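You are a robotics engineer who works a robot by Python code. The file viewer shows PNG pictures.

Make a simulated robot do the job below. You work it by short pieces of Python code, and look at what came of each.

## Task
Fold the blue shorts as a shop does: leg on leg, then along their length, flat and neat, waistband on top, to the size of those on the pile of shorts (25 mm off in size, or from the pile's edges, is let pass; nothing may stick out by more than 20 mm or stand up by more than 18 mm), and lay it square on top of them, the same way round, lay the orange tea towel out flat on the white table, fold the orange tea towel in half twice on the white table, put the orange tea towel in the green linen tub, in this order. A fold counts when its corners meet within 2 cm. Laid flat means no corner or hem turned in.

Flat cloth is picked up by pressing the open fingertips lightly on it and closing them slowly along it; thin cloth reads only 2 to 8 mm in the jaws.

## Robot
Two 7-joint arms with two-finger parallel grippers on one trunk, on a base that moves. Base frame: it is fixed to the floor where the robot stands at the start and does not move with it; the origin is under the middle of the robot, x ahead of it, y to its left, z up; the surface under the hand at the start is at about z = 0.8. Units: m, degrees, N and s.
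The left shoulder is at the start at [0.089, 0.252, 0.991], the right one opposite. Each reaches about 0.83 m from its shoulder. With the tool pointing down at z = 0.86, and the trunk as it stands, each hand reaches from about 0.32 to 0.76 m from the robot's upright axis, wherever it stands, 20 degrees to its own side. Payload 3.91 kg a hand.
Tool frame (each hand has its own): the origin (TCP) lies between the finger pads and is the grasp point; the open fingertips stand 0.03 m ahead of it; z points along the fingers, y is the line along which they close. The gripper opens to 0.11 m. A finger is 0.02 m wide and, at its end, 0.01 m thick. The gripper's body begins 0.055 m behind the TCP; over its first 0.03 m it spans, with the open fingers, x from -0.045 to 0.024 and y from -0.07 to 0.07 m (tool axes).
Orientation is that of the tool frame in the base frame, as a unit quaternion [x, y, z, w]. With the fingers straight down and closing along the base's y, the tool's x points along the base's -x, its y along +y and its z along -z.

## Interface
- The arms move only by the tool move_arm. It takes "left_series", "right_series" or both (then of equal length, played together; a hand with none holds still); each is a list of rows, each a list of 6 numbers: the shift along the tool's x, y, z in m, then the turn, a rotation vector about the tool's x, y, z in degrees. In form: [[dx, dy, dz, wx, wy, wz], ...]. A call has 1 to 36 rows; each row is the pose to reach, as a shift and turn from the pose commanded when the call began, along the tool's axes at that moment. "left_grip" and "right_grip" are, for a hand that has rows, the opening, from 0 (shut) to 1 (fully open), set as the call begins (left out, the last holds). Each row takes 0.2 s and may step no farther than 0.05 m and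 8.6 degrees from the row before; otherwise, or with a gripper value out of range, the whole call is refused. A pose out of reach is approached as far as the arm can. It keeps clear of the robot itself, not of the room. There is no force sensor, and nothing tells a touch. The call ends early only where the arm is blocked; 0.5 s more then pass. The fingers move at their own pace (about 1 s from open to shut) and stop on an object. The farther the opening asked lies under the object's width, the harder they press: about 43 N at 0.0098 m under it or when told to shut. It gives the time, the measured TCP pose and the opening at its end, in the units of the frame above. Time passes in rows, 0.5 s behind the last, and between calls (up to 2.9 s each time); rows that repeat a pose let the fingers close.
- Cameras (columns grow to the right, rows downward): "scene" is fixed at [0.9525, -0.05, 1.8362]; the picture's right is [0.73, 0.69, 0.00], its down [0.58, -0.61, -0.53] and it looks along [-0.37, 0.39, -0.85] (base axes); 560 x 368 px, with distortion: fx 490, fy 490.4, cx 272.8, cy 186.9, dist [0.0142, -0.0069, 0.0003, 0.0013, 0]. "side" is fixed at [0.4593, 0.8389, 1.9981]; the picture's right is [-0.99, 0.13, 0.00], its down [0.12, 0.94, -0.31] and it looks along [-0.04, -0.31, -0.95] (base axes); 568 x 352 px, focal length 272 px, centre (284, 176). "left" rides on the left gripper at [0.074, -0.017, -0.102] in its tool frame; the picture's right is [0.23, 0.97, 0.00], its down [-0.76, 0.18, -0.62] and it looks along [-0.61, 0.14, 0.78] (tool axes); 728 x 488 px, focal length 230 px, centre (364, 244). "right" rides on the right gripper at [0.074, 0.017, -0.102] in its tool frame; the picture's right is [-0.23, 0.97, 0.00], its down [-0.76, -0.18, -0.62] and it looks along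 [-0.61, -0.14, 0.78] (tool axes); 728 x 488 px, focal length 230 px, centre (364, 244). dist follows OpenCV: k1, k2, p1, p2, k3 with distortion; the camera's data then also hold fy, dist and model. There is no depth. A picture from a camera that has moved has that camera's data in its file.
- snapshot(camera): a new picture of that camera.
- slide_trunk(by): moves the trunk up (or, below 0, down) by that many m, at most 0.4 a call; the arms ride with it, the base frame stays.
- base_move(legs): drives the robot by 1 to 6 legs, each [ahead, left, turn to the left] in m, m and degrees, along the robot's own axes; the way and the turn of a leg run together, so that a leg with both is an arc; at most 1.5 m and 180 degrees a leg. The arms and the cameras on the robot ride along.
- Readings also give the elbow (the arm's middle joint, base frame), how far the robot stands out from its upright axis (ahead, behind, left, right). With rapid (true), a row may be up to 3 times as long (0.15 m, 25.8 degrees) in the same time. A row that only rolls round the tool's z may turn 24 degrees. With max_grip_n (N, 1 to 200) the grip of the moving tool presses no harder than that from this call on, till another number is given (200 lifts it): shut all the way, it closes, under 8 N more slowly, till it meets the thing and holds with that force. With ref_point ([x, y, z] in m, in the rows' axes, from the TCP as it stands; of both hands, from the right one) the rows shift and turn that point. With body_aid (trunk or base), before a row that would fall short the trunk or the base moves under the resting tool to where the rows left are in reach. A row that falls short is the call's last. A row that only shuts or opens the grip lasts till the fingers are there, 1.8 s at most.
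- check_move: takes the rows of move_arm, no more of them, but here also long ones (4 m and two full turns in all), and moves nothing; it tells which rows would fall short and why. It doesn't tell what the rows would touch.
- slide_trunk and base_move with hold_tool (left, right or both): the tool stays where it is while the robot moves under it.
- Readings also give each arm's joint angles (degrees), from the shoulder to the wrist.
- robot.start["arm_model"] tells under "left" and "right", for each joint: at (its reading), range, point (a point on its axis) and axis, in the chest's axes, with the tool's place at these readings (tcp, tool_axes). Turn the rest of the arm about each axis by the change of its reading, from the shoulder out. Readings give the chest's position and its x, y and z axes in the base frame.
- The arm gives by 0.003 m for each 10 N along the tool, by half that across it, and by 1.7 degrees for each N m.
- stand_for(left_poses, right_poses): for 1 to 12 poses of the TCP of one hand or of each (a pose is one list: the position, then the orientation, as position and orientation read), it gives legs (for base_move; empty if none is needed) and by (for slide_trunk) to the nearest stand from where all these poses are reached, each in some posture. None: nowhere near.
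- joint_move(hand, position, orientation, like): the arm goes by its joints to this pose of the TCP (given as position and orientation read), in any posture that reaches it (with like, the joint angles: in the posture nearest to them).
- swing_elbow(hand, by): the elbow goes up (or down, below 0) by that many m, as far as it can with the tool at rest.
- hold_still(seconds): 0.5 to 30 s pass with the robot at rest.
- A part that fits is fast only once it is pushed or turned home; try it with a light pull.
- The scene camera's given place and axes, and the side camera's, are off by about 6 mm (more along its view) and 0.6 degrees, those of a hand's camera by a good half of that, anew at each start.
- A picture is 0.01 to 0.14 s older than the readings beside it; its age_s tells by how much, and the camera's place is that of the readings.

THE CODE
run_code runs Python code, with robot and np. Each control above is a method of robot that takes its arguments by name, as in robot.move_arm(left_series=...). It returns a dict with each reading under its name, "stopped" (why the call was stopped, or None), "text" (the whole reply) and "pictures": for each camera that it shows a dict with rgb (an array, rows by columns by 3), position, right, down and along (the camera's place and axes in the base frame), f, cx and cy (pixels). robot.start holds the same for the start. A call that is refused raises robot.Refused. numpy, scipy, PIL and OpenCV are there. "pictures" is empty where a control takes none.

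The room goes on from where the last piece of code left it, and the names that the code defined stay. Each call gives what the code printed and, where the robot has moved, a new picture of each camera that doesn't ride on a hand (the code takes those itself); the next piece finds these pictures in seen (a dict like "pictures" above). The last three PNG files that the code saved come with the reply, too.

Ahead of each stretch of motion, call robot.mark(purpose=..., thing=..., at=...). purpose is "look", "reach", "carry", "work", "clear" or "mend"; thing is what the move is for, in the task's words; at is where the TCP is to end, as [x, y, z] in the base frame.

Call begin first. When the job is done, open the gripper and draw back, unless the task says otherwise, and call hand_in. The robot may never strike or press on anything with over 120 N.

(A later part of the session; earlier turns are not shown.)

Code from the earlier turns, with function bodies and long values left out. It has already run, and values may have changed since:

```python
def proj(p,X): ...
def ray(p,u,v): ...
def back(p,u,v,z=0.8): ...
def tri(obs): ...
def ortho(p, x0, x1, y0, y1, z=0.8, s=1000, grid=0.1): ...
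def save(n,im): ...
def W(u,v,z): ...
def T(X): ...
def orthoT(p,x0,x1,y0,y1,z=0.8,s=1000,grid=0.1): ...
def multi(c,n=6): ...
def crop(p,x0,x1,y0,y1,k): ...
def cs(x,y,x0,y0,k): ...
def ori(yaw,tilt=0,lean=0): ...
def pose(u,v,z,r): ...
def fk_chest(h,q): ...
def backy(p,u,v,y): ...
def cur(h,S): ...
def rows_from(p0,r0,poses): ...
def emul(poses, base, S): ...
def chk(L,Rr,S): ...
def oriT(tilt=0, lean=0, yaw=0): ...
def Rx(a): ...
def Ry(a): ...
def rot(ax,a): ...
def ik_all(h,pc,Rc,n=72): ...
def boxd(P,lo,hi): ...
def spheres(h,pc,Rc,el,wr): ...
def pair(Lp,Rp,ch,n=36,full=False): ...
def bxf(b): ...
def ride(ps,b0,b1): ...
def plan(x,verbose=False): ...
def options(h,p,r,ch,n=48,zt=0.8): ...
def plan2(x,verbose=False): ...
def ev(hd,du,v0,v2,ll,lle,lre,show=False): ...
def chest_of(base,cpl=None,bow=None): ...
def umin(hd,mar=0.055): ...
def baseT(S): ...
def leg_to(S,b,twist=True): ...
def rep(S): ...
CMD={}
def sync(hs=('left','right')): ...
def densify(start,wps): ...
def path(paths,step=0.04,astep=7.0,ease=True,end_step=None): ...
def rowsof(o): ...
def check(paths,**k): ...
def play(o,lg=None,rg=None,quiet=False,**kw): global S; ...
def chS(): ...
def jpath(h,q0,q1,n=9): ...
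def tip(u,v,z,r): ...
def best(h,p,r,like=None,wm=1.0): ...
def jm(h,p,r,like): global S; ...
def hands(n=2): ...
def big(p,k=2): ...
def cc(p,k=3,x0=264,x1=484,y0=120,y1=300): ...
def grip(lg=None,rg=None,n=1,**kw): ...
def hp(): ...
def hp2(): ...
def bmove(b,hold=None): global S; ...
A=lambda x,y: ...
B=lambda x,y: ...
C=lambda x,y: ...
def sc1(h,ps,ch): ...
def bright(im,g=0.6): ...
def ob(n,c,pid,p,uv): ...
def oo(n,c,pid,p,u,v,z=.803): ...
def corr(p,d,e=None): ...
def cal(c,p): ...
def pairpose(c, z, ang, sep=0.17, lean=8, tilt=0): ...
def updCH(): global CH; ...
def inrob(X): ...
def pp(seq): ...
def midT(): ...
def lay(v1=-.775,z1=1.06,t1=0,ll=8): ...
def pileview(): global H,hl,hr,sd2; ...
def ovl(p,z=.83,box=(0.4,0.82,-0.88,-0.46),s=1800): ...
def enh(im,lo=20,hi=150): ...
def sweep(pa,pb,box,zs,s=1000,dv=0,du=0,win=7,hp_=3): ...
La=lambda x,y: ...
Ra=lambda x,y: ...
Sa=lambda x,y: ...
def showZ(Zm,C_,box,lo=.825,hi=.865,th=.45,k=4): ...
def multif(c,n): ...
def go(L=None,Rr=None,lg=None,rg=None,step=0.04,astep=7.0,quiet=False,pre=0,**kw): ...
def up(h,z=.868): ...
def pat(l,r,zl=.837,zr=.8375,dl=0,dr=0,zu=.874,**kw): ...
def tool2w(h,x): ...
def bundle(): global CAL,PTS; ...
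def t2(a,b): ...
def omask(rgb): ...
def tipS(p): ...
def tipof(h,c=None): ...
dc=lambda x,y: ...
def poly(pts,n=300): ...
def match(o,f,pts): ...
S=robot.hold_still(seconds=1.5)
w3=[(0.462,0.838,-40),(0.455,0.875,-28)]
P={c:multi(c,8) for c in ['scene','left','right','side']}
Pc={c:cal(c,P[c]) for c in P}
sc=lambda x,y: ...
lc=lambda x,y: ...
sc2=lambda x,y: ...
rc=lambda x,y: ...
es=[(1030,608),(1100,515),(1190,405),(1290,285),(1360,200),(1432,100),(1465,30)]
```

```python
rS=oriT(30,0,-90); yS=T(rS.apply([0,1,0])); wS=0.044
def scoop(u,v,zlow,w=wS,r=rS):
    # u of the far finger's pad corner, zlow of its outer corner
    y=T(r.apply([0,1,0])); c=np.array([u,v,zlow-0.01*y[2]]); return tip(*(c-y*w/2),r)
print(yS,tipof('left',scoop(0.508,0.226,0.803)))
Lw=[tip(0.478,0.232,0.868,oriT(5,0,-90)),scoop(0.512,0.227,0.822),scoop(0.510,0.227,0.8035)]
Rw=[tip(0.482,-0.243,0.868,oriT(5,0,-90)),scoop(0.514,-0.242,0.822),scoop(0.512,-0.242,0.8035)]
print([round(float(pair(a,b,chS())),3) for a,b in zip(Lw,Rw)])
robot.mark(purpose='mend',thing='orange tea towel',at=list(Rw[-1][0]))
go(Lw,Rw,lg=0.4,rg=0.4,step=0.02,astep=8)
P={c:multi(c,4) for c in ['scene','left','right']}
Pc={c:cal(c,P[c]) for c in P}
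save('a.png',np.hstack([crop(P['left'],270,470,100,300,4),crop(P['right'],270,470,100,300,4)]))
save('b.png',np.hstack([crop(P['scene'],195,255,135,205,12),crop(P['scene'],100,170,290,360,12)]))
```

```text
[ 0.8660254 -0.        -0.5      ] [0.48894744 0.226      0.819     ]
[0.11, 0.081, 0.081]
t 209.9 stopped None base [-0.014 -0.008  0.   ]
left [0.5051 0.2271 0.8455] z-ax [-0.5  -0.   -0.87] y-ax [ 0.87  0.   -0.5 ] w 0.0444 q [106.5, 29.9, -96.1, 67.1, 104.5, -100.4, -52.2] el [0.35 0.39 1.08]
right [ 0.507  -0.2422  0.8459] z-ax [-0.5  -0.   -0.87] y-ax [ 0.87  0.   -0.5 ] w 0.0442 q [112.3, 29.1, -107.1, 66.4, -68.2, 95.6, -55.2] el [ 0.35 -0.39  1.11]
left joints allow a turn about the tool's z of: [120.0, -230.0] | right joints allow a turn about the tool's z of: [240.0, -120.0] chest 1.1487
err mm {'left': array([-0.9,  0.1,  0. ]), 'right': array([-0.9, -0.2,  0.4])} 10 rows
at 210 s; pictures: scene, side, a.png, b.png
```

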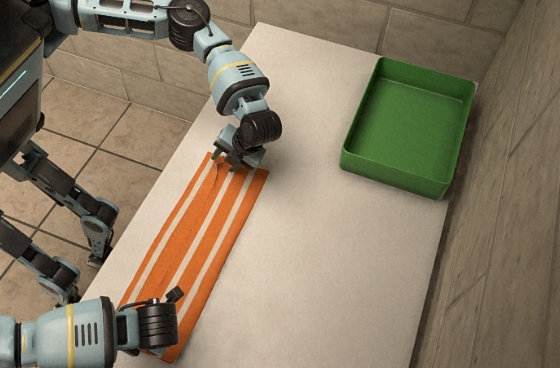

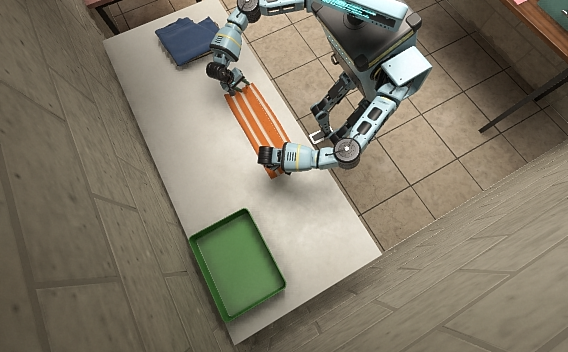

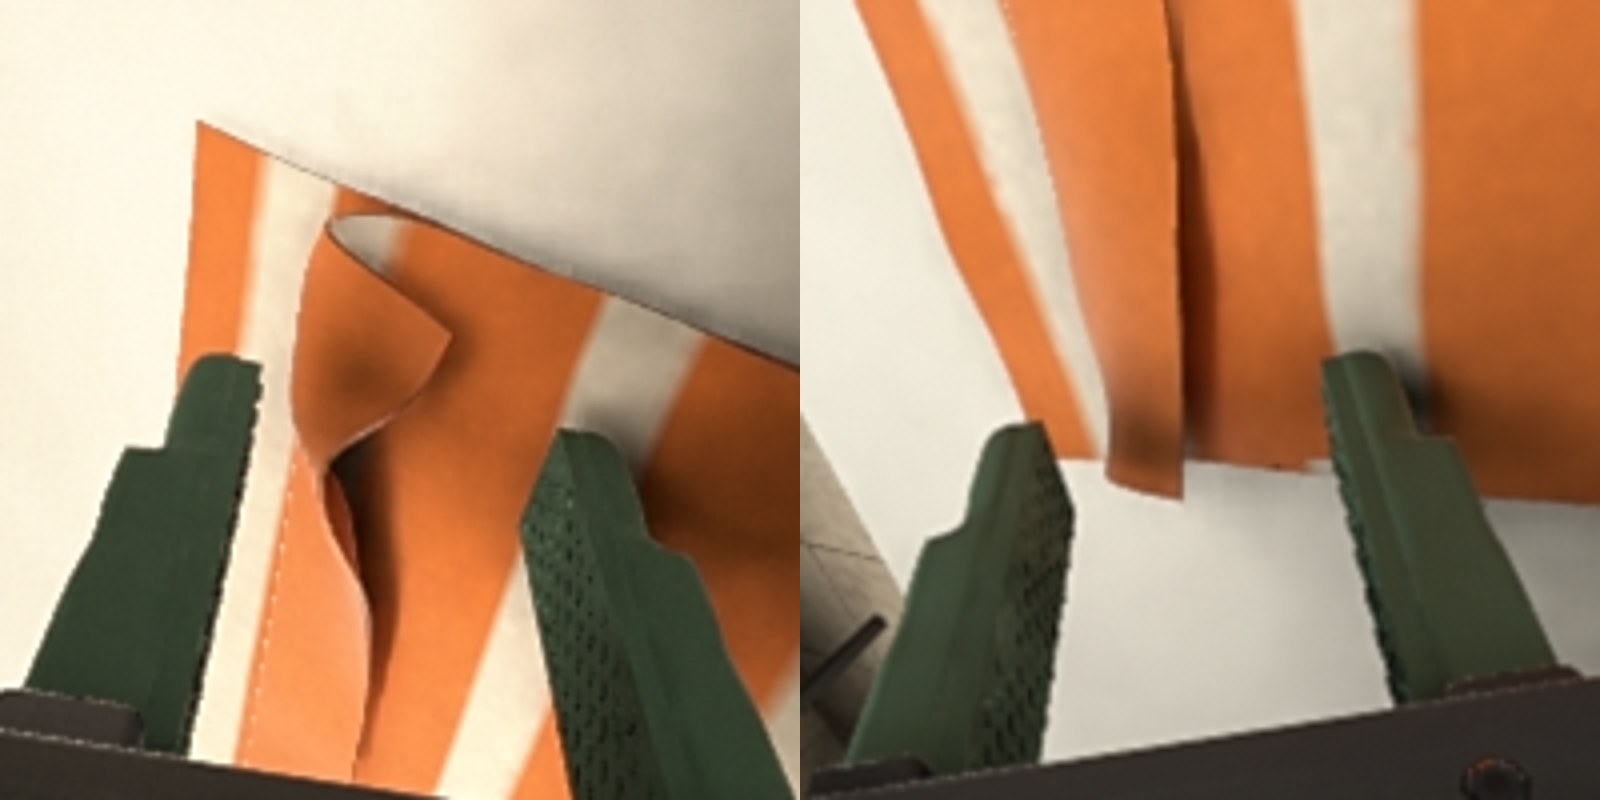

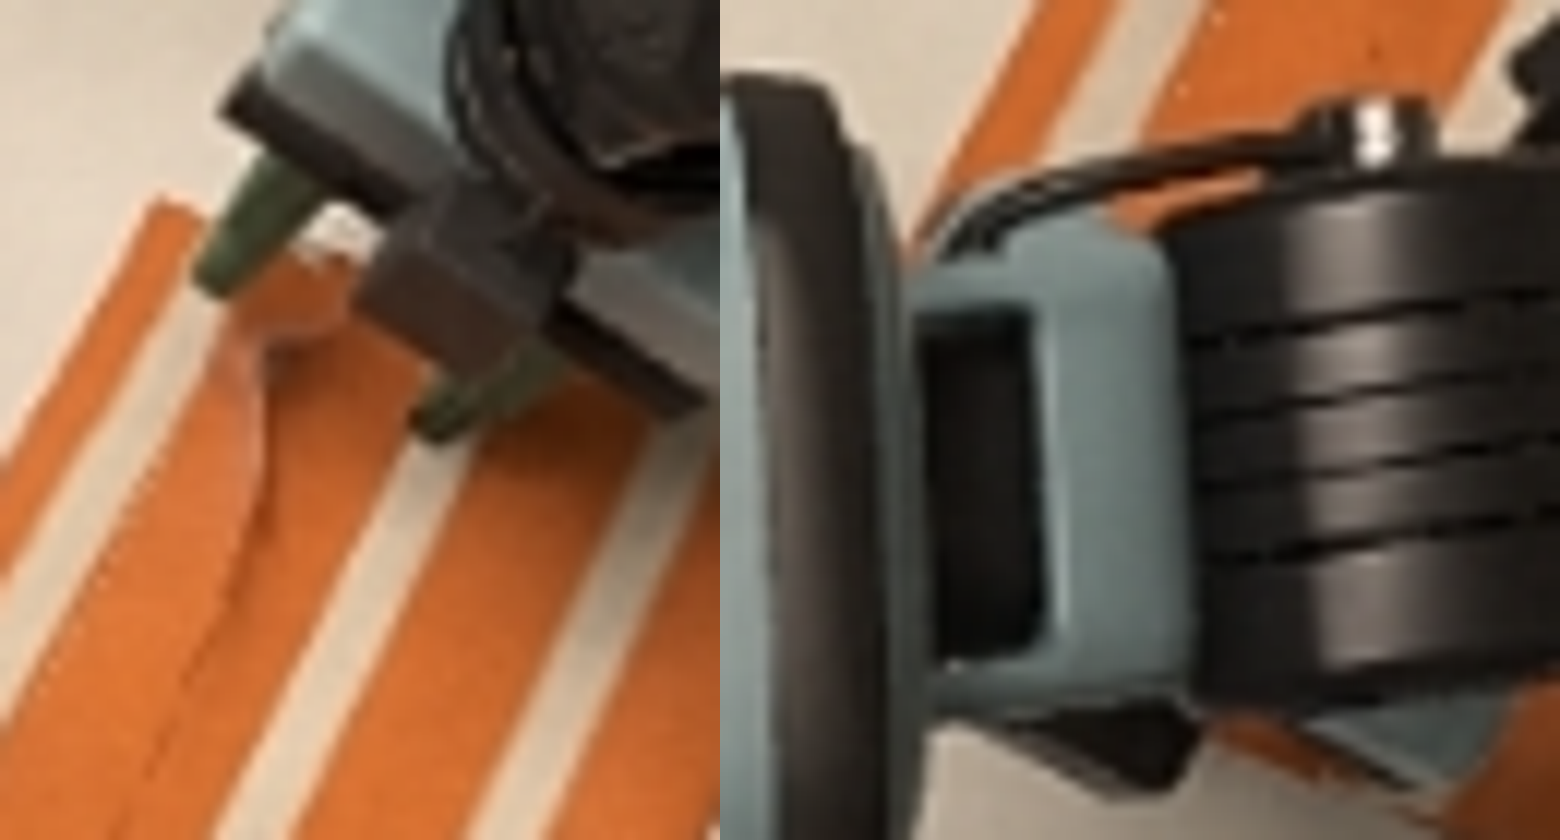

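```python
lc=lambda x,y:cs(x,y,270,100,4); rc=lambda x,y:cs(x-800,y,270,100,4)
for z in [0.798,0.801,0.804]:
    print(z,'L',[T(back(Pc['left'],*lc(*a),z))[:2].round(4) for a in [(197,120),(262,152),(335,184),(607,292),(700,332),(452,333)]])
    print(z,'R',[T(back(Pc['right'],*rc(*a),z))[:2].round(4) for a in [(857,0),(920,0),(1297,0),(1420,0),(1183,498),(1108,478),(1310,470)]])
for h,f in [('left',lc),('right',rc)]:
    p,r=cur(h,S)
    for x in [0.01,-0.01]:
        q=p+r.apply([x,0.0221,0.03]); print(h,T(q).round(4),((proj(Pc[h],q)-[270,100]+.5)*4).round())
sc=lambda x,y:(Pc['scene'],*cs(x,y,195,135,12))
X,e=tri([sc(160,197),(Pc['left'],*lc(197,120))]); print(T(X).round(4),e)
X,e=tri([sc(410,425),(Pc['left'],*lc(520,522))]); print('finger',T(X).round(4),e)
```

```text
0.798 L [array([0.4291, 0.2542]), array([0.443 , 0.2536]), array([0.4578, 0.2535]), array([0.5064, 0.2549]), array([0.5212, 0.2549]), array([0.4849, 0.2388])]
0.798 R [array([ 0.4339, -0.175 ]), array([ 0.4478, -0.1769]), array([ 0.5127, -0.1859]), array([ 0.5289, -0.1882]), array([ 0.4722, -0.2724]), array([ 0.4535, -0.2697]), array([ 0.503 , -0.2614])]
0.801 L [array([0.4313, 0.2551]), array([0.445 , 0.2546]), array([0.4595, 0.2545]), array([0.507 , 0.2558]), array([0.5215, 0.2558]), array([0.486 , 0.2401])]
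0.801 R [array([ 0.4372, -0.1748]), array([ 0.4507, -0.1767]), array([ 0.5141, -0.1855]), array([ 0.5299, -0.1877]), array([ 0.4746, -0.2699]), array([ 0.4563, -0.2672]), array([ 0.5046, -0.2592])]
0.804 L [array([0.4336, 0.2561]), array([0.447 , 0.2555]), array([0.4611, 0.2555]), array([0.5076, 0.2568]), array([0.5218, 0.2568]), array([0.487 , 0.2414])]
0.804 R [array([ 0.4405, -0.1745]), array([ 0.4537, -0.1764]), array([ 0.5155, -0.185 ]), array([ 0.531 , -0.1871]), array([ 0.4769, -0.2673]), array([ 0.4591, -0.2647]), array([ 0.5063, -0.2569])]
left [0.5092 0.2371 0.8085] [558. 426.]
left [0.5093 0.2171 0.8085] [516. 531.]
right [ 0.5111 -0.2323  0.8088] [505. 360.]
right [ 0.5112 -0.2523  0.8089] [522. 467.]
[0.4315 0.2544 0.7992] [array([-0.3, -0.4]), array([1.8, 1. ])]
finger [0.5096 0.2166 0.8044] [array([-0.3, -0.1]), array([1.3, 0.3])]
at 210 s; pictures: none, as the robot has not moved
```

```python
go([scoop(0.484,0.224,0.804)],[scoop(0.486,-0.243,0.8037)],step=0.009)
P={c:multi(c,2) for c in ['scene','left','right']}
Pc={c:cal(c,P[c]) for c in P}
save('a.png',np.hstack([crop(P['left'],270,470,100,300,4),crop(P['right'],270,470,100,300,4)]))
save('b.png',orthoT(Pc['scene'],0.35,0.75,-0.33,0.33,0.804,1500,0.05))
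```

```text
t 211.0 stopped None base [-0.014 -0.008  0.   ]
left [0.4791 0.2238 0.8457] z-ax [-0.5   0.   -0.87] y-ax [ 0.87  0.   -0.5 ] w 0.0444 q [106.0, 33.6, -95.5, 76.1, 104.3, -99.1, -47.0] el [0.34 0.41 1.08]
right [ 0.4815 -0.2428  0.8463] z-ax [-0.5  -0.   -0.87] y-ax [ 0.87  0.   -0.5 ] w 0.0443 q [112.9, 33.3, -107.1, 75.5, -68.7, 93.7, -50.5] el [ 0.34 -0.42  1.11]
left joints allow a turn about the tool's z of: [120.0, -230.0] | right joints allow a turn about the tool's z of: [230.0, -120.0] chest 1.1485
err mm {'left': array([-0.8, -0.2, -0.3]), 'right': array([-0.4,  0.2,  0.6])} 4 rows
at 211 s; pictures: scene, side, a.png, b.png
```

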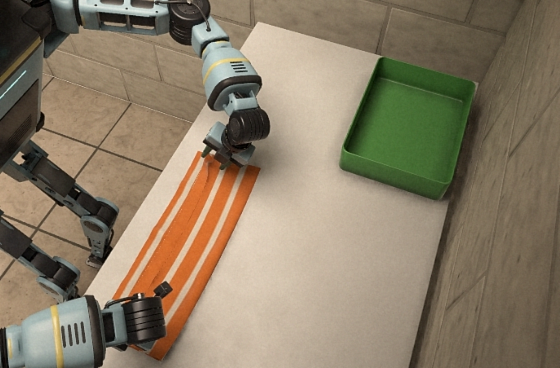

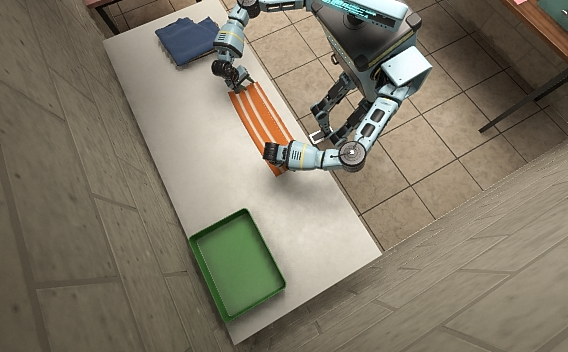

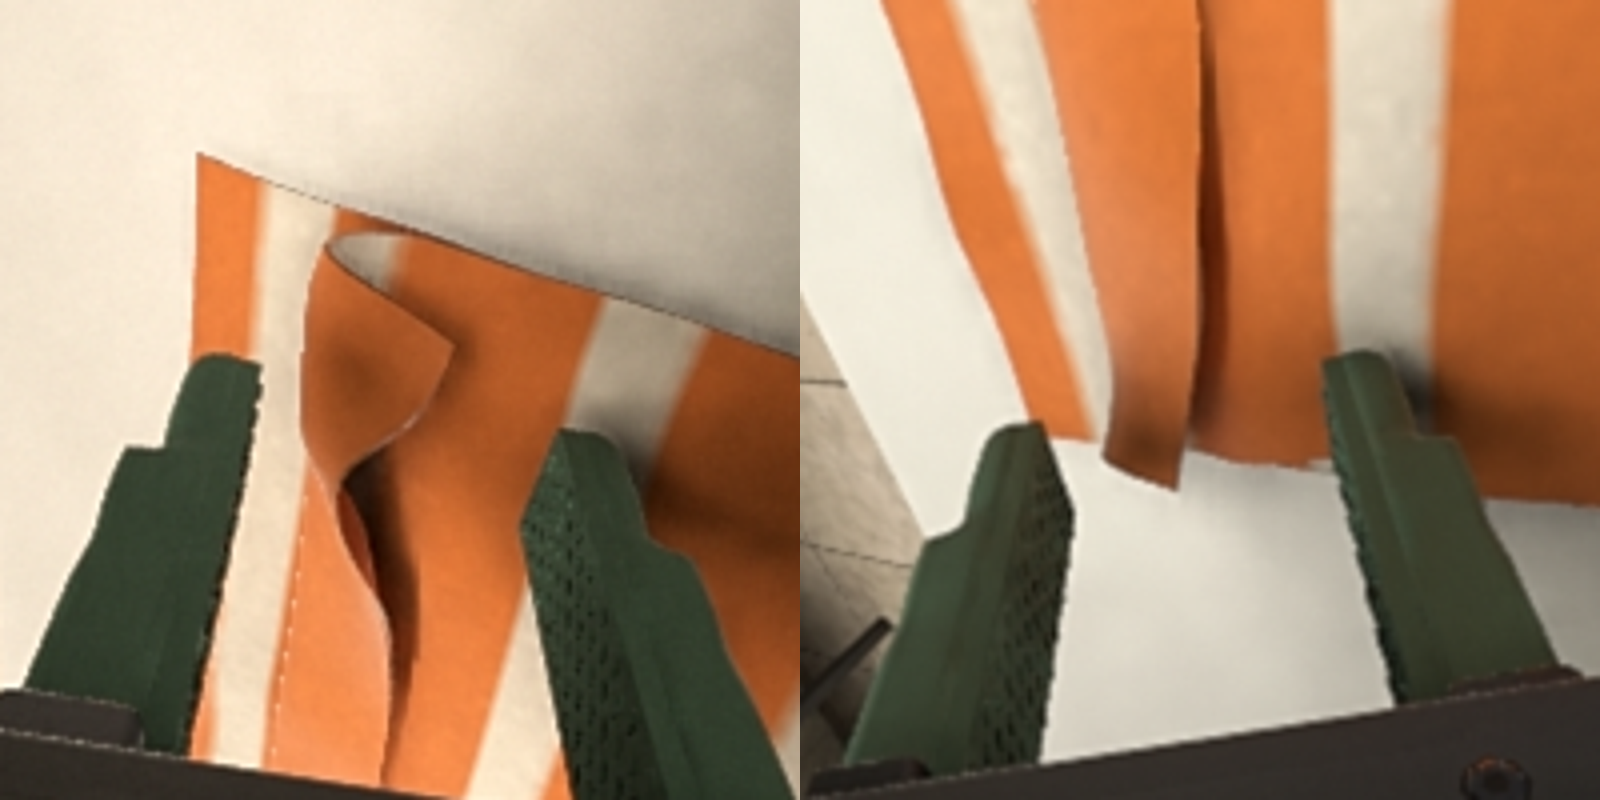

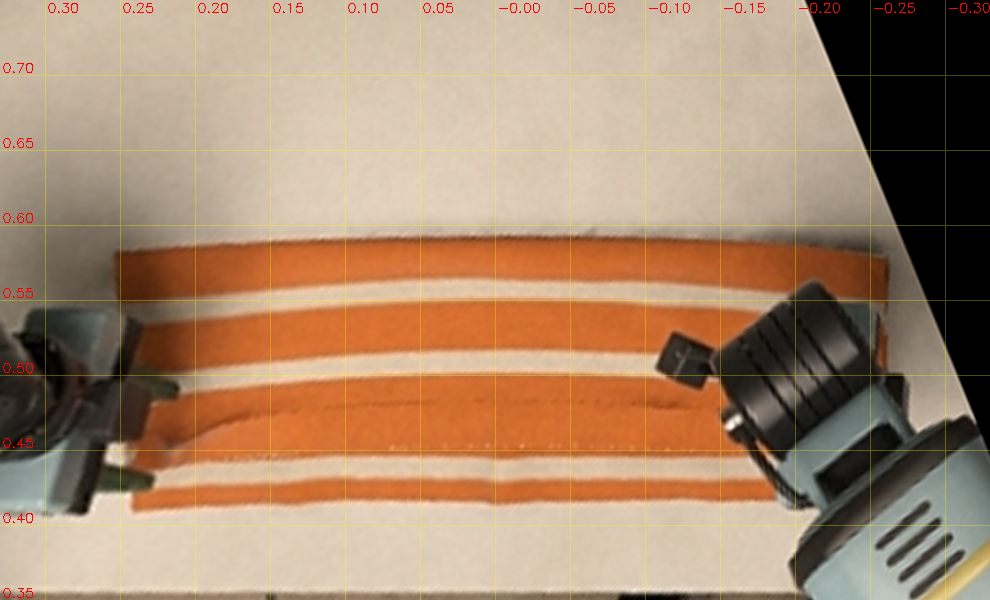

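```python
play({'left':[scoop(0.484,0.224,0.8065),scoop(0.483,0.224,0.8065),scoop(0.475,0.224,0.8065)],'right':[scoop(0.486,-0.243,0.8062),scoop(0.485,-0.243,0.8062),scoop(0.477,-0.243,0.8062)]})
P={c:multi(c,2) for c in ['scene','left','right']}
Pc={c:cal(c,P[c]) for c in P}
save('a.png',np.hstack([crop(P['left'],270,470,100,300,4),crop(P['right'],270,470,100,300,4)]))
save('b.png',orthoT(Pc['scene'],0.35,0.75,-0.33,0.33,0.804,1500,0.05))
```

```text
t 212.1 stopped None base [-0.014 -0.008  0.   ]
left [0.47   0.2239 0.848 ] z-ax [-0.5   0.   -0.87] y-ax [ 0.87  0.   -0.5 ] w 0.0444 q [105.9, 35.1, -95.2, 79.3, 104.4, -98.9, -45.3] el [0.33 0.41 1.08]
right [ 0.4722 -0.2431  0.8481] z-ax [-0.5  -0.   -0.87] y-ax [ 0.87  0.   -0.5 ] w 0.0443 q [113.1, 34.8, -107.1, 78.5, -68.8, 93.3, -49.0] el [ 0.34 -0.42  1.11]
left joints allow a turn about the tool's z of: [120.0, -220.0] | right joints allow a turn about the tool's z of: [230.0, -120.0] chest 1.1485
err mm {'left': array([-1. , -0.1, -0.5]), 'right': array([-0.8, -0.1, -0.1])} 3 rows
at 212 s; pictures: scene, side, a.png, b.png
```

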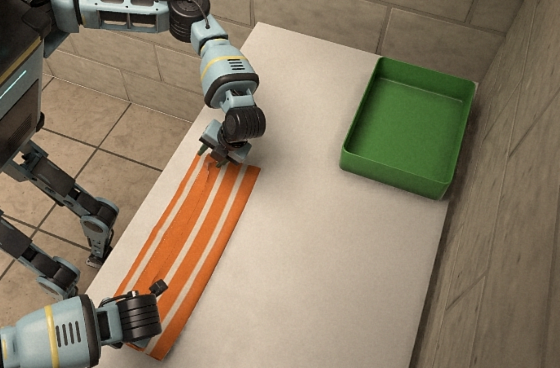

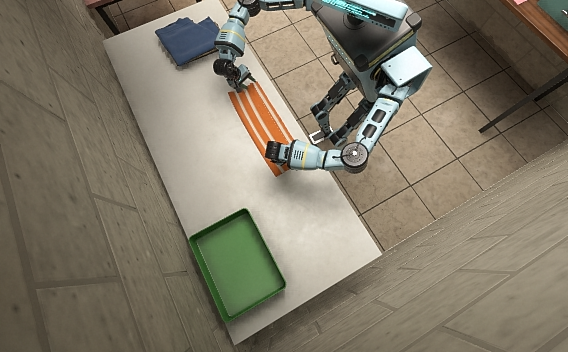

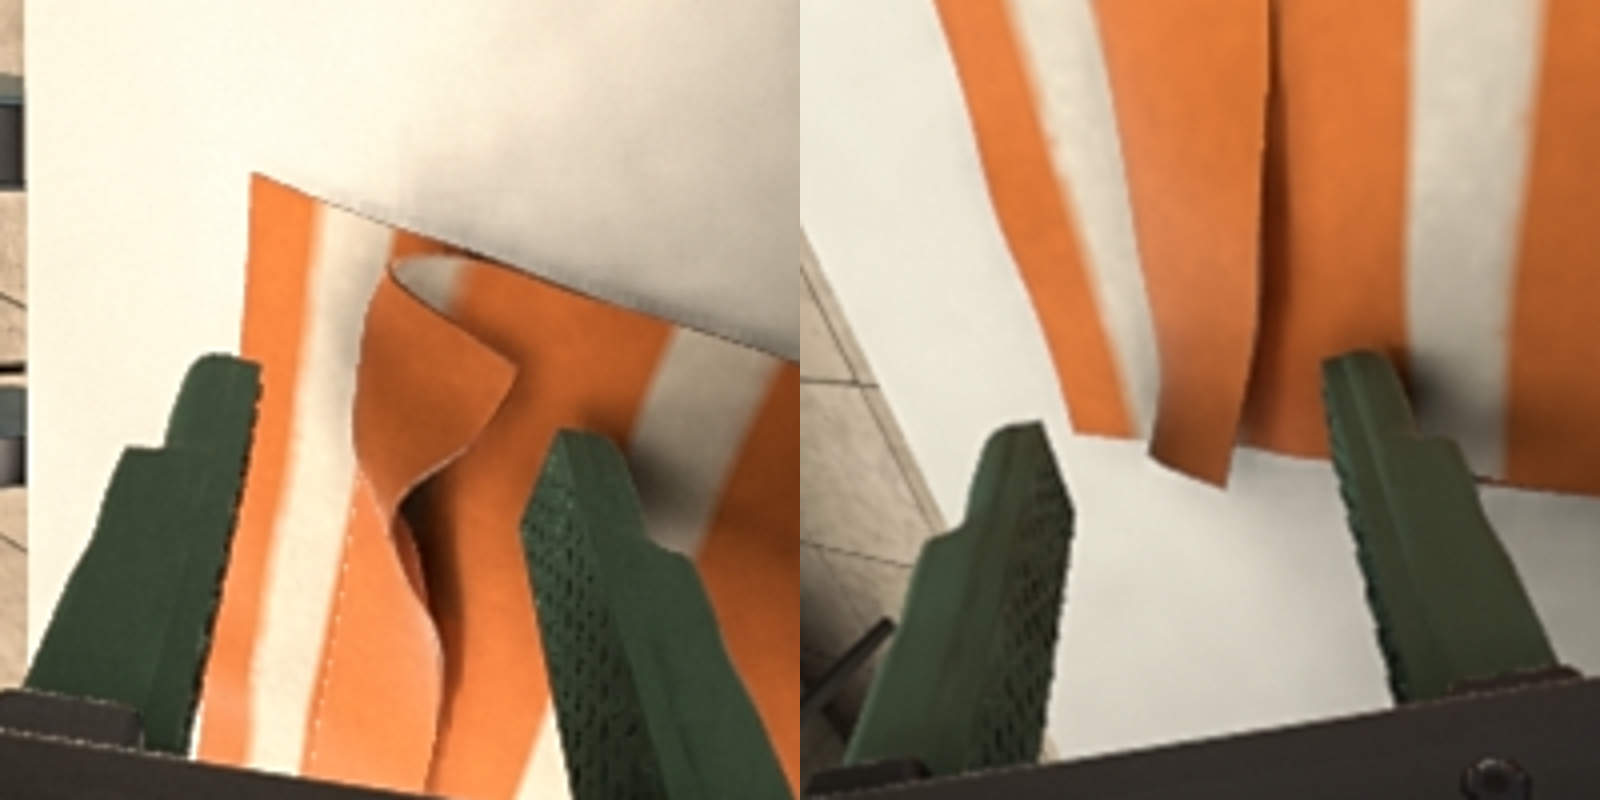

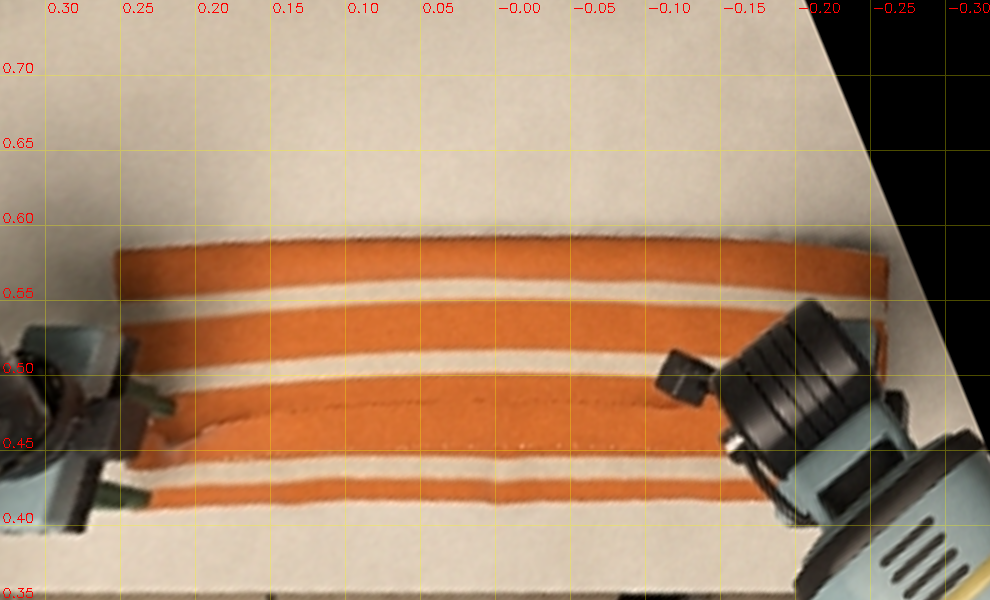

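```python
go([scoop(0.455,0.219,0.8063)],[scoop(0.457,-0.241,0.806)],step=0.009)
P={c:multi(c,2) for c in ['scene','left','right']}
Pc={c:cal(c,P[c]) for c in P}
save('a.png',np.hstack([crop(P['left'],270,470,100,300,4),crop(P['right'],270,470,100,300,4)]))
save('b.png',orthoT(Pc['scene'],0.35,0.75,-0.33,0.33,0.804,1500,0.05))
```

```text
t 213.1 stopped None base [-0.014 -0.008  0.   ]
left [0.4501 0.2189 0.8481] z-ax [-0.5   0.   -0.87] y-ax [ 0.87  0.   -0.5 ] w 0.0444 q [105.4, 37.1, -94.9, 85.0, 104.3, -97.9, -41.7] el [0.33 0.43 1.08]
right [ 0.4526 -0.2413  0.8482] z-ax [-0.5  -0.   -0.87] y-ax [ 0.87  0.   -0.5 ] w 0.0443 q [113.2, 37.2, -107.1, 84.3, -69.3, 92.0, -45.8] el [ 0.33 -0.43  1.12]
left joints allow a turn about the tool's z of: [130.0, -220.0] | right joints allow a turn about the tool's z of: [230.0, -130.0] chest 1.1485
err mm {'left': array([-0.8, -0.1, -0.2]), 'right': array([-0.4, -0.3,  0.2])} 4 rows
at 213 s; pictures: scene, side, a.png, b.png
```

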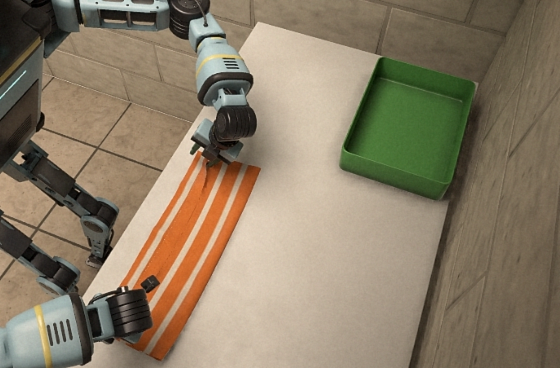

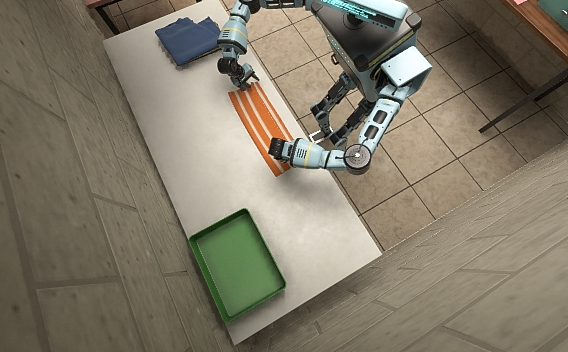

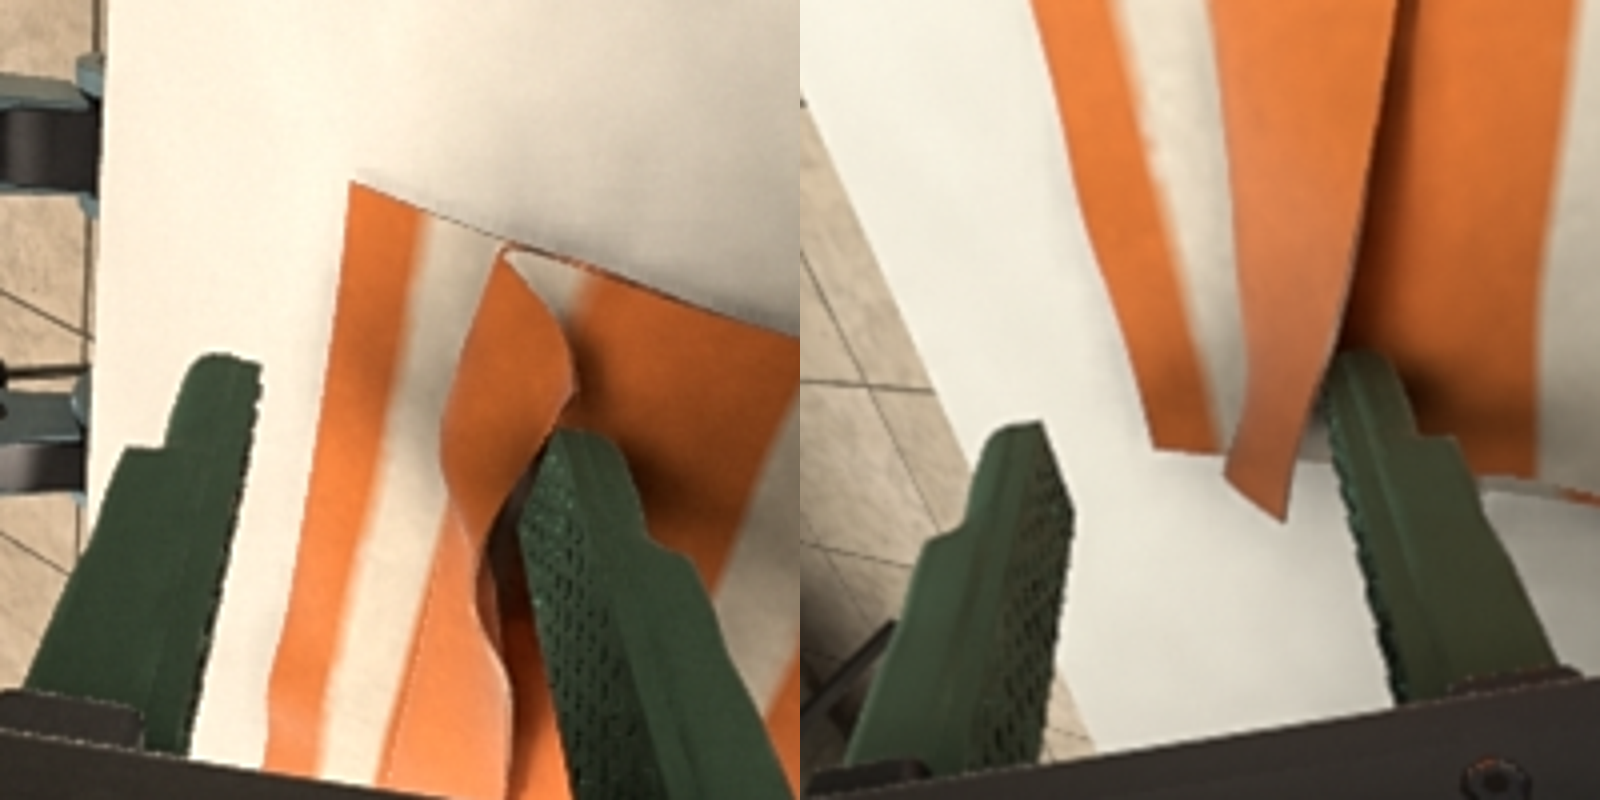

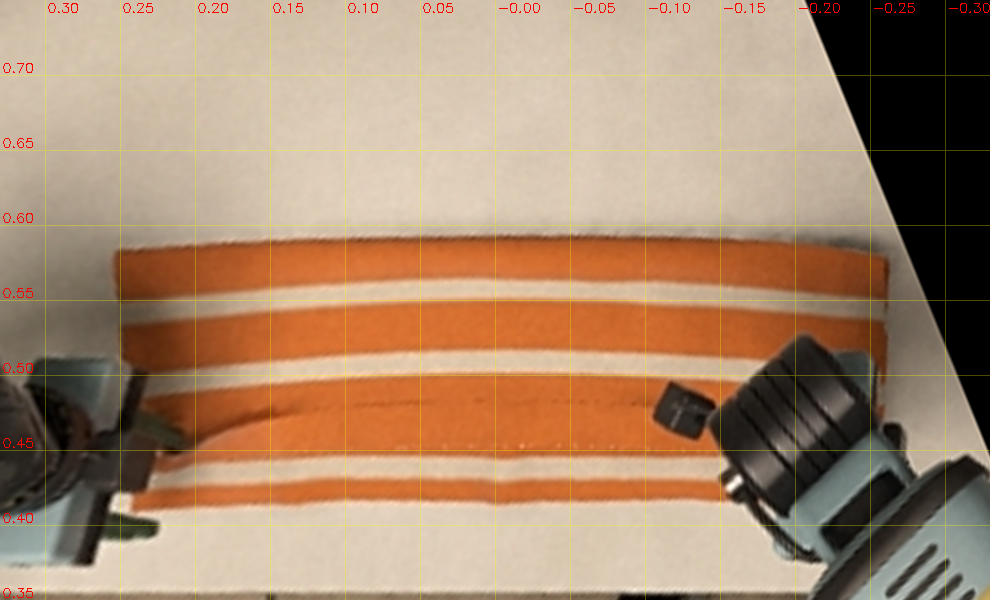

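```python
a,b=tipof('left'),tipof('right'); print(a,b)
play({'left':[CMD['left']]*1,'right':[CMD['right']]*1},lg=0.15,rg=0.15,quiet=True,max_grip_n=25)
P1={c:multi(c,1) for c in ['left','right']}
La=tip(a[0]+0.001,a[1],a[2]-0.0045,rS); Ra=tip(b[0]+0.001,b[1],b[2]-0.0045,rS)
play({'left':[La]*4,'right':[Ra]*4},lg=0.0,rg=0.0,max_grip_n=25)
P={c:multi(c,2) for c in ['scene','left','right']}
Pc={c:cal(c,P[c]) for c in P}
save('a.png',np.vstack([np.hstack([crop(Q['left'],270,470,100,300,3),crop(Q['right'],270,470,100,300,3)]) for Q in [P1,P]]))
save('b.png',orthoT(Pc['scene'],0.35,0.75,-0.33,0.33,0.804,1500,0.05))
```

```text
[0.43594744 0.219      0.8223    ] [ 0.43794744 -0.241       0.822     ]
t 216.0 stopped None base [-0.014 -0.008  0.   ]
left [0.4512 0.2185 0.8439] z-ax [-0.5  -0.   -0.87] y-ax [ 0.87 -0.   -0.5 ] w 0.0018 q [104.9, 37.0, -94.8, 84.5, 104.0, -97.4, -42.3] el [0.33 0.42 1.08]
right [ 0.4537 -0.2408  0.8439] z-ax [-0.5  -0.   -0.86] y-ax [ 0.86 -0.   -0.5 ] w 0.0018 q [112.7, 36.8, -107.2, 83.7, -69.5, 91.8, -46.1] el [ 0.33 -0.43  1.11]
left joints allow a turn about the tool's z of: [130.0, -220.0] | right joints allow a turn about the tool's z of: [230.0, -130.0] chest 1.1485
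err mm {'left': array([-0.8, -0.5,  0.1]), 'right': array([-0.2,  0.2,  0.4])} 4 rows
at 216 s; pictures: scene, side, a.png, b.png
```

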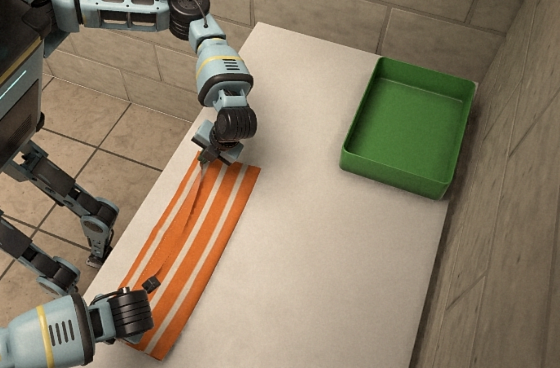

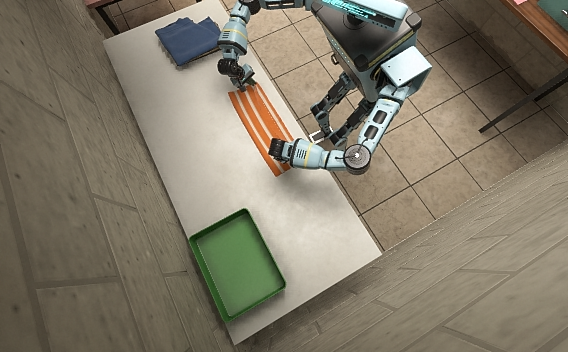

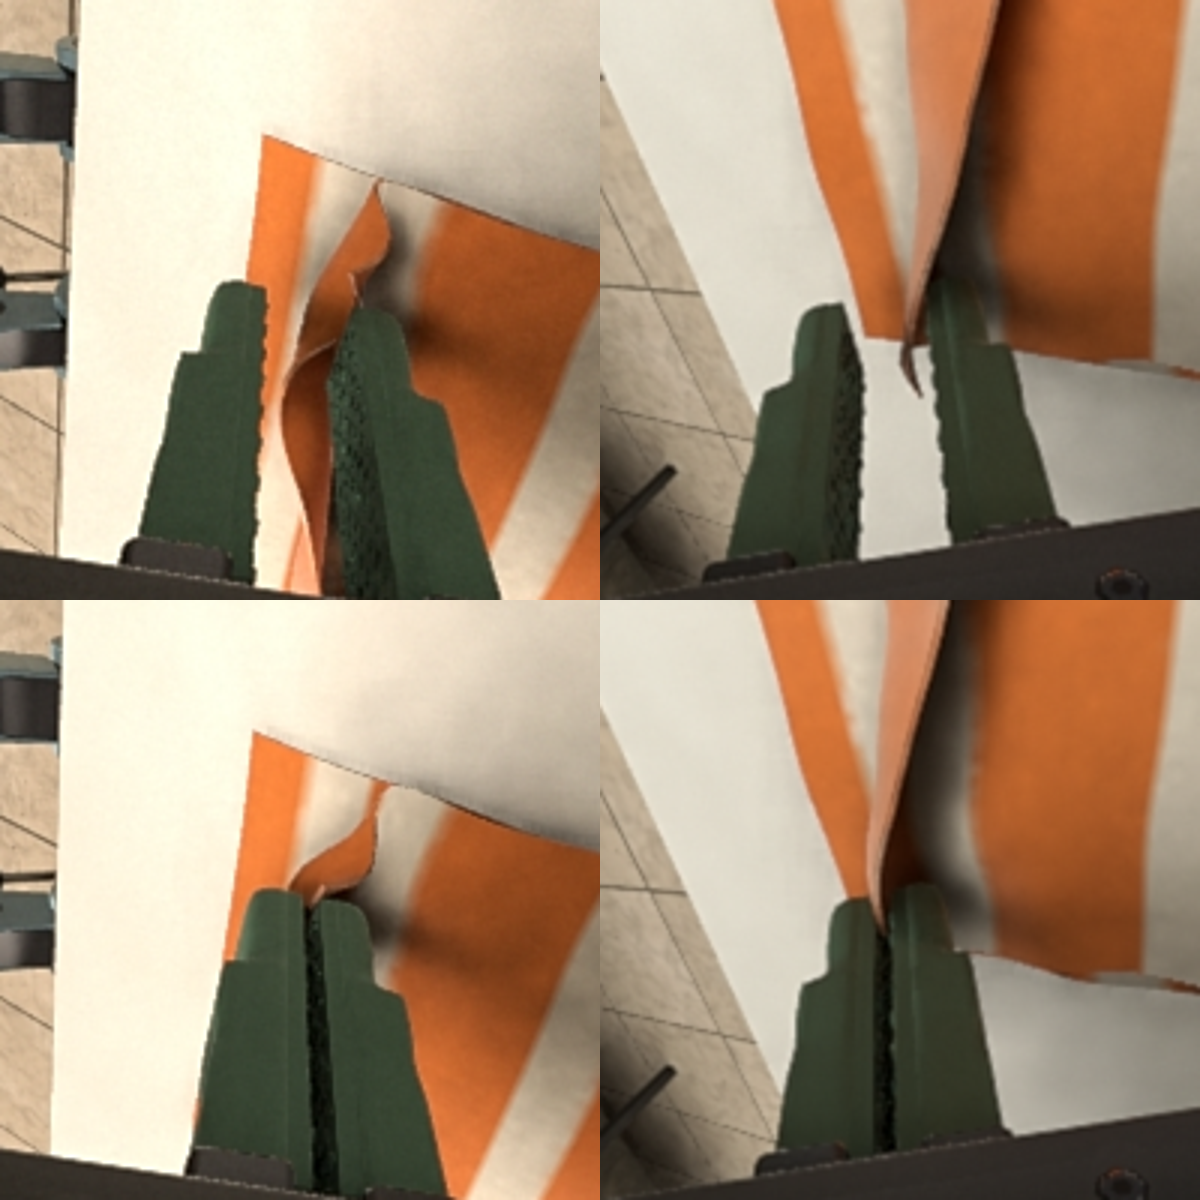

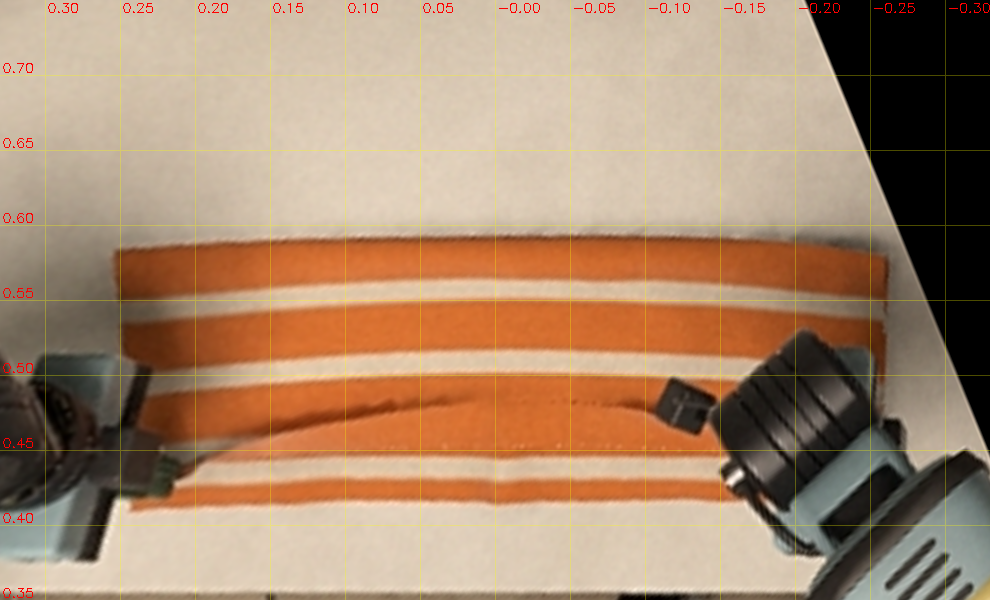

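```python
print('low corners',T(back(Pc['left'],*cs(253,731-600,270,100,3),0.802)).round(4),T(back(Pc['right'],*cs(865-600,336,270,100,3),0.802)).round(4))
w4=[(0.433,0.826,12,0.001),(0.427,0.823,-8,0.002),(0.423,0.8135,-27,0.003)]
Lw=[tip(u,0.219+s,z,oriT(t,0,-90)) for u,z,t,s in w4]; Rw=[tip(u+0.004,-0.241-s,z,oriT(t,0,-90)) for u,z,t,s in w4]
print([round(float(pair(a,b,chS())),3) for a,b in zip(Lw,Rw)])
go(Lw,Rw,step=0.02,astep=7)
P={c:multi(c,2) for c in ['scene','left','right']}
Pc={c:cal(c,P[c]) for c in P}
save('a.png',np.hstack([crop(P['left'],270,470,100,300,4),crop(P['right'],270,470,100,300,4)]))
save('b.png',orthoT(Pc['scene'],0.35,0.75,-0.33,0.33,0.804,1500,0.05))
```

```text
low corners [0.4074 0.248  0.802 ] [ 0.42   -0.2542  0.802 ]
[0.107, 0.072, 0.032]
t 218.5 stopped None base [-0.014 -0.008  0.   ]
left [0.4085 0.2219 0.84  ] z-ax [ 0.46 -0.   -0.89] y-ax [ 0.89 -0.    0.46] w 0.0018 q [102.6, 57.4, -102.6, 134.8, 39.3, -75.2, -3.1] el [0.25 0.51 1.08]
right [ 0.4132 -0.2443  0.84  ] z-ax [ 0.45  0.   -0.89] y-ax [ 0.89 -0.    0.45] w 0.0018 q [114.4, 57.7, -115.6, 133.9, -139.2, 68.9, -0.3] el [ 0.25 -0.52  1.12]
left joints allow a turn about the tool's z of: [190.0, -260.0] | right joints allow a turn about the tool's z of: [230.0, -190.0] chest 1.1472
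err mm {'left': array([-0.9, -0.1, -0.2]), 'right': array([-0.2, -0.3, -0.2])} 10 rows
at 218 s; pictures: scene, side, a.png, b.png
```

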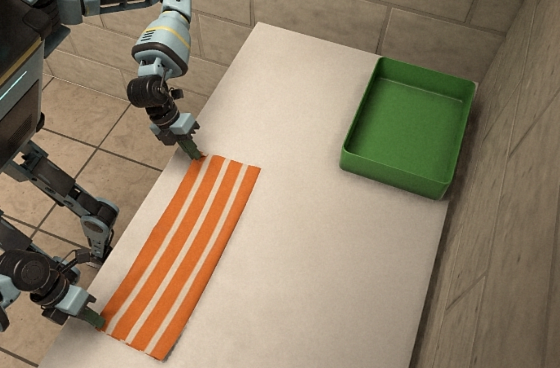

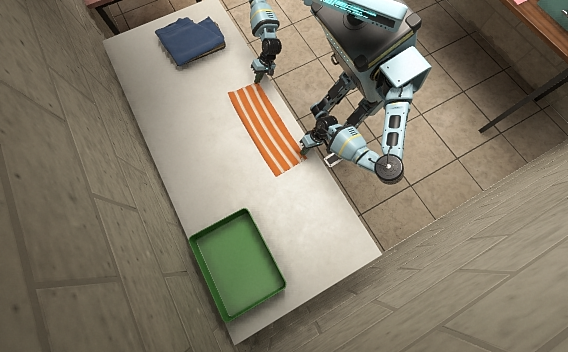

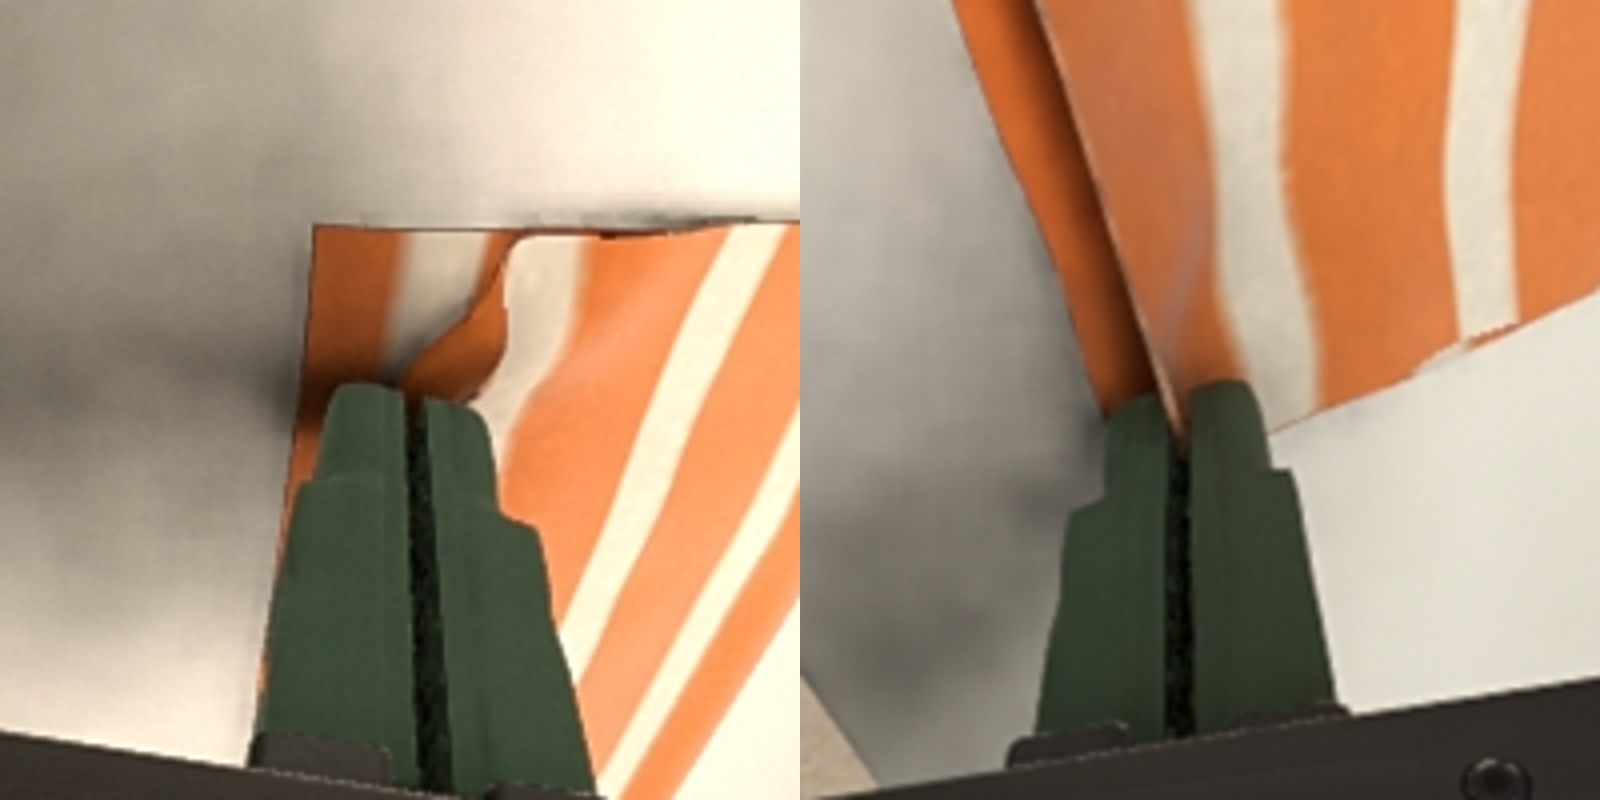

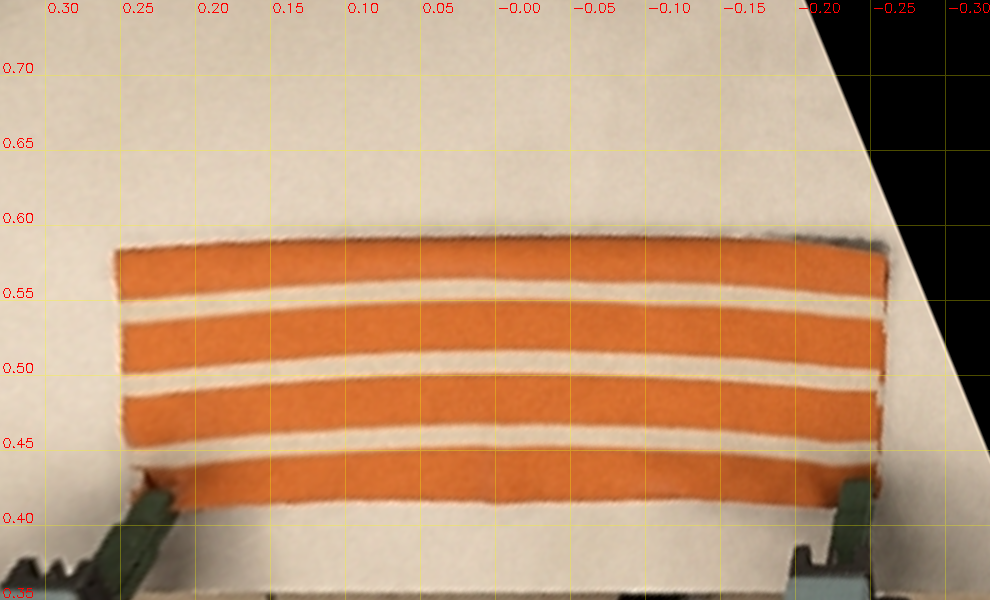

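```python
robot.mark(purpose='clear',thing='orange tea towel',at=list(tip(0.405,-0.244,0.86,oriT(0,0,-90))[0]))
play({'left':[tip(0.423,0.222,0.8155,oriT(-25,0,-90))]*2,'right':[tip(0.427,-0.244,0.8155,oriT(-25,0,-90))]*2},lg=0.2,rg=0.2,quiet=True)
w5=[(0.412,0.8135,-15,0.227),(0.396,0.813,-6,0.231),(0.398,0.83,-2,0.232),(0.412,0.862,0,0.232)]
Lw=[tip(u,v,z,oriT(t,0,-90)) for u,z,t,v in w5]; Rw=[tip(u+0.005,-0.244,z,oriT(t,0,-90)) for u,z,t,v in w5]
print([round(float(pair(a,b,chS())),3) for a,b in zip(Lw,Rw)])
go(Lw,Rw,step=0.02,astep=7)
P={c:multi(c,4) for c in ['scene','left','right']}
Pc={c:cal(c,P[c]) for c in P}
save('a.png',np.hstack([crop(P['left'],270,470,60,260,4),crop(P['right'],270,470,60,260,4)]))
save('b.png',orthoT(Pc['scene'],0.35,0.75,-0.33,0.33,0.804,1500,0.05))
save('c.png',np.hstack([crop(P['scene'],180,240,135,195,13),crop(P['scene'],85,145,300,360,13)]))
```

```text
[0.047, 0.057, 0.066, 0.076]
t 221.1 stopped None base [-0.014 -0.008  0.   ]
left [0.4108 0.2321 0.8919] z-ax [ 0. -0. -1.] y-ax [ 1. -0.  0.] w 0.0218 q [111.7, 54.7, -95.0, 121.5, 82.8, -83.7, -22.8] el [0.27 0.5  1.12]
right [ 0.4156 -0.2438  0.8926] z-ax [ 0. -0. -1.] y-ax [1. 0. 0.] w 0.0218 q [123.9, 53.2, -109.4, 120.4, -93.3, 76.2, -23.4] el [ 0.27 -0.51  1.16]
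left joints allow a turn about the tool's z of: [150.0, -190.0] | right joints allow a turn about the tool's z of: [190.0, -140.0] chest 1.148
err mm {'left': array([-1.2,  0.1, -0.1]), 'right': array([-1.4,  0.2,  0.6])} 7 rows
at 221 s; pictures: scene, side, a.png, b.png, c.png
```

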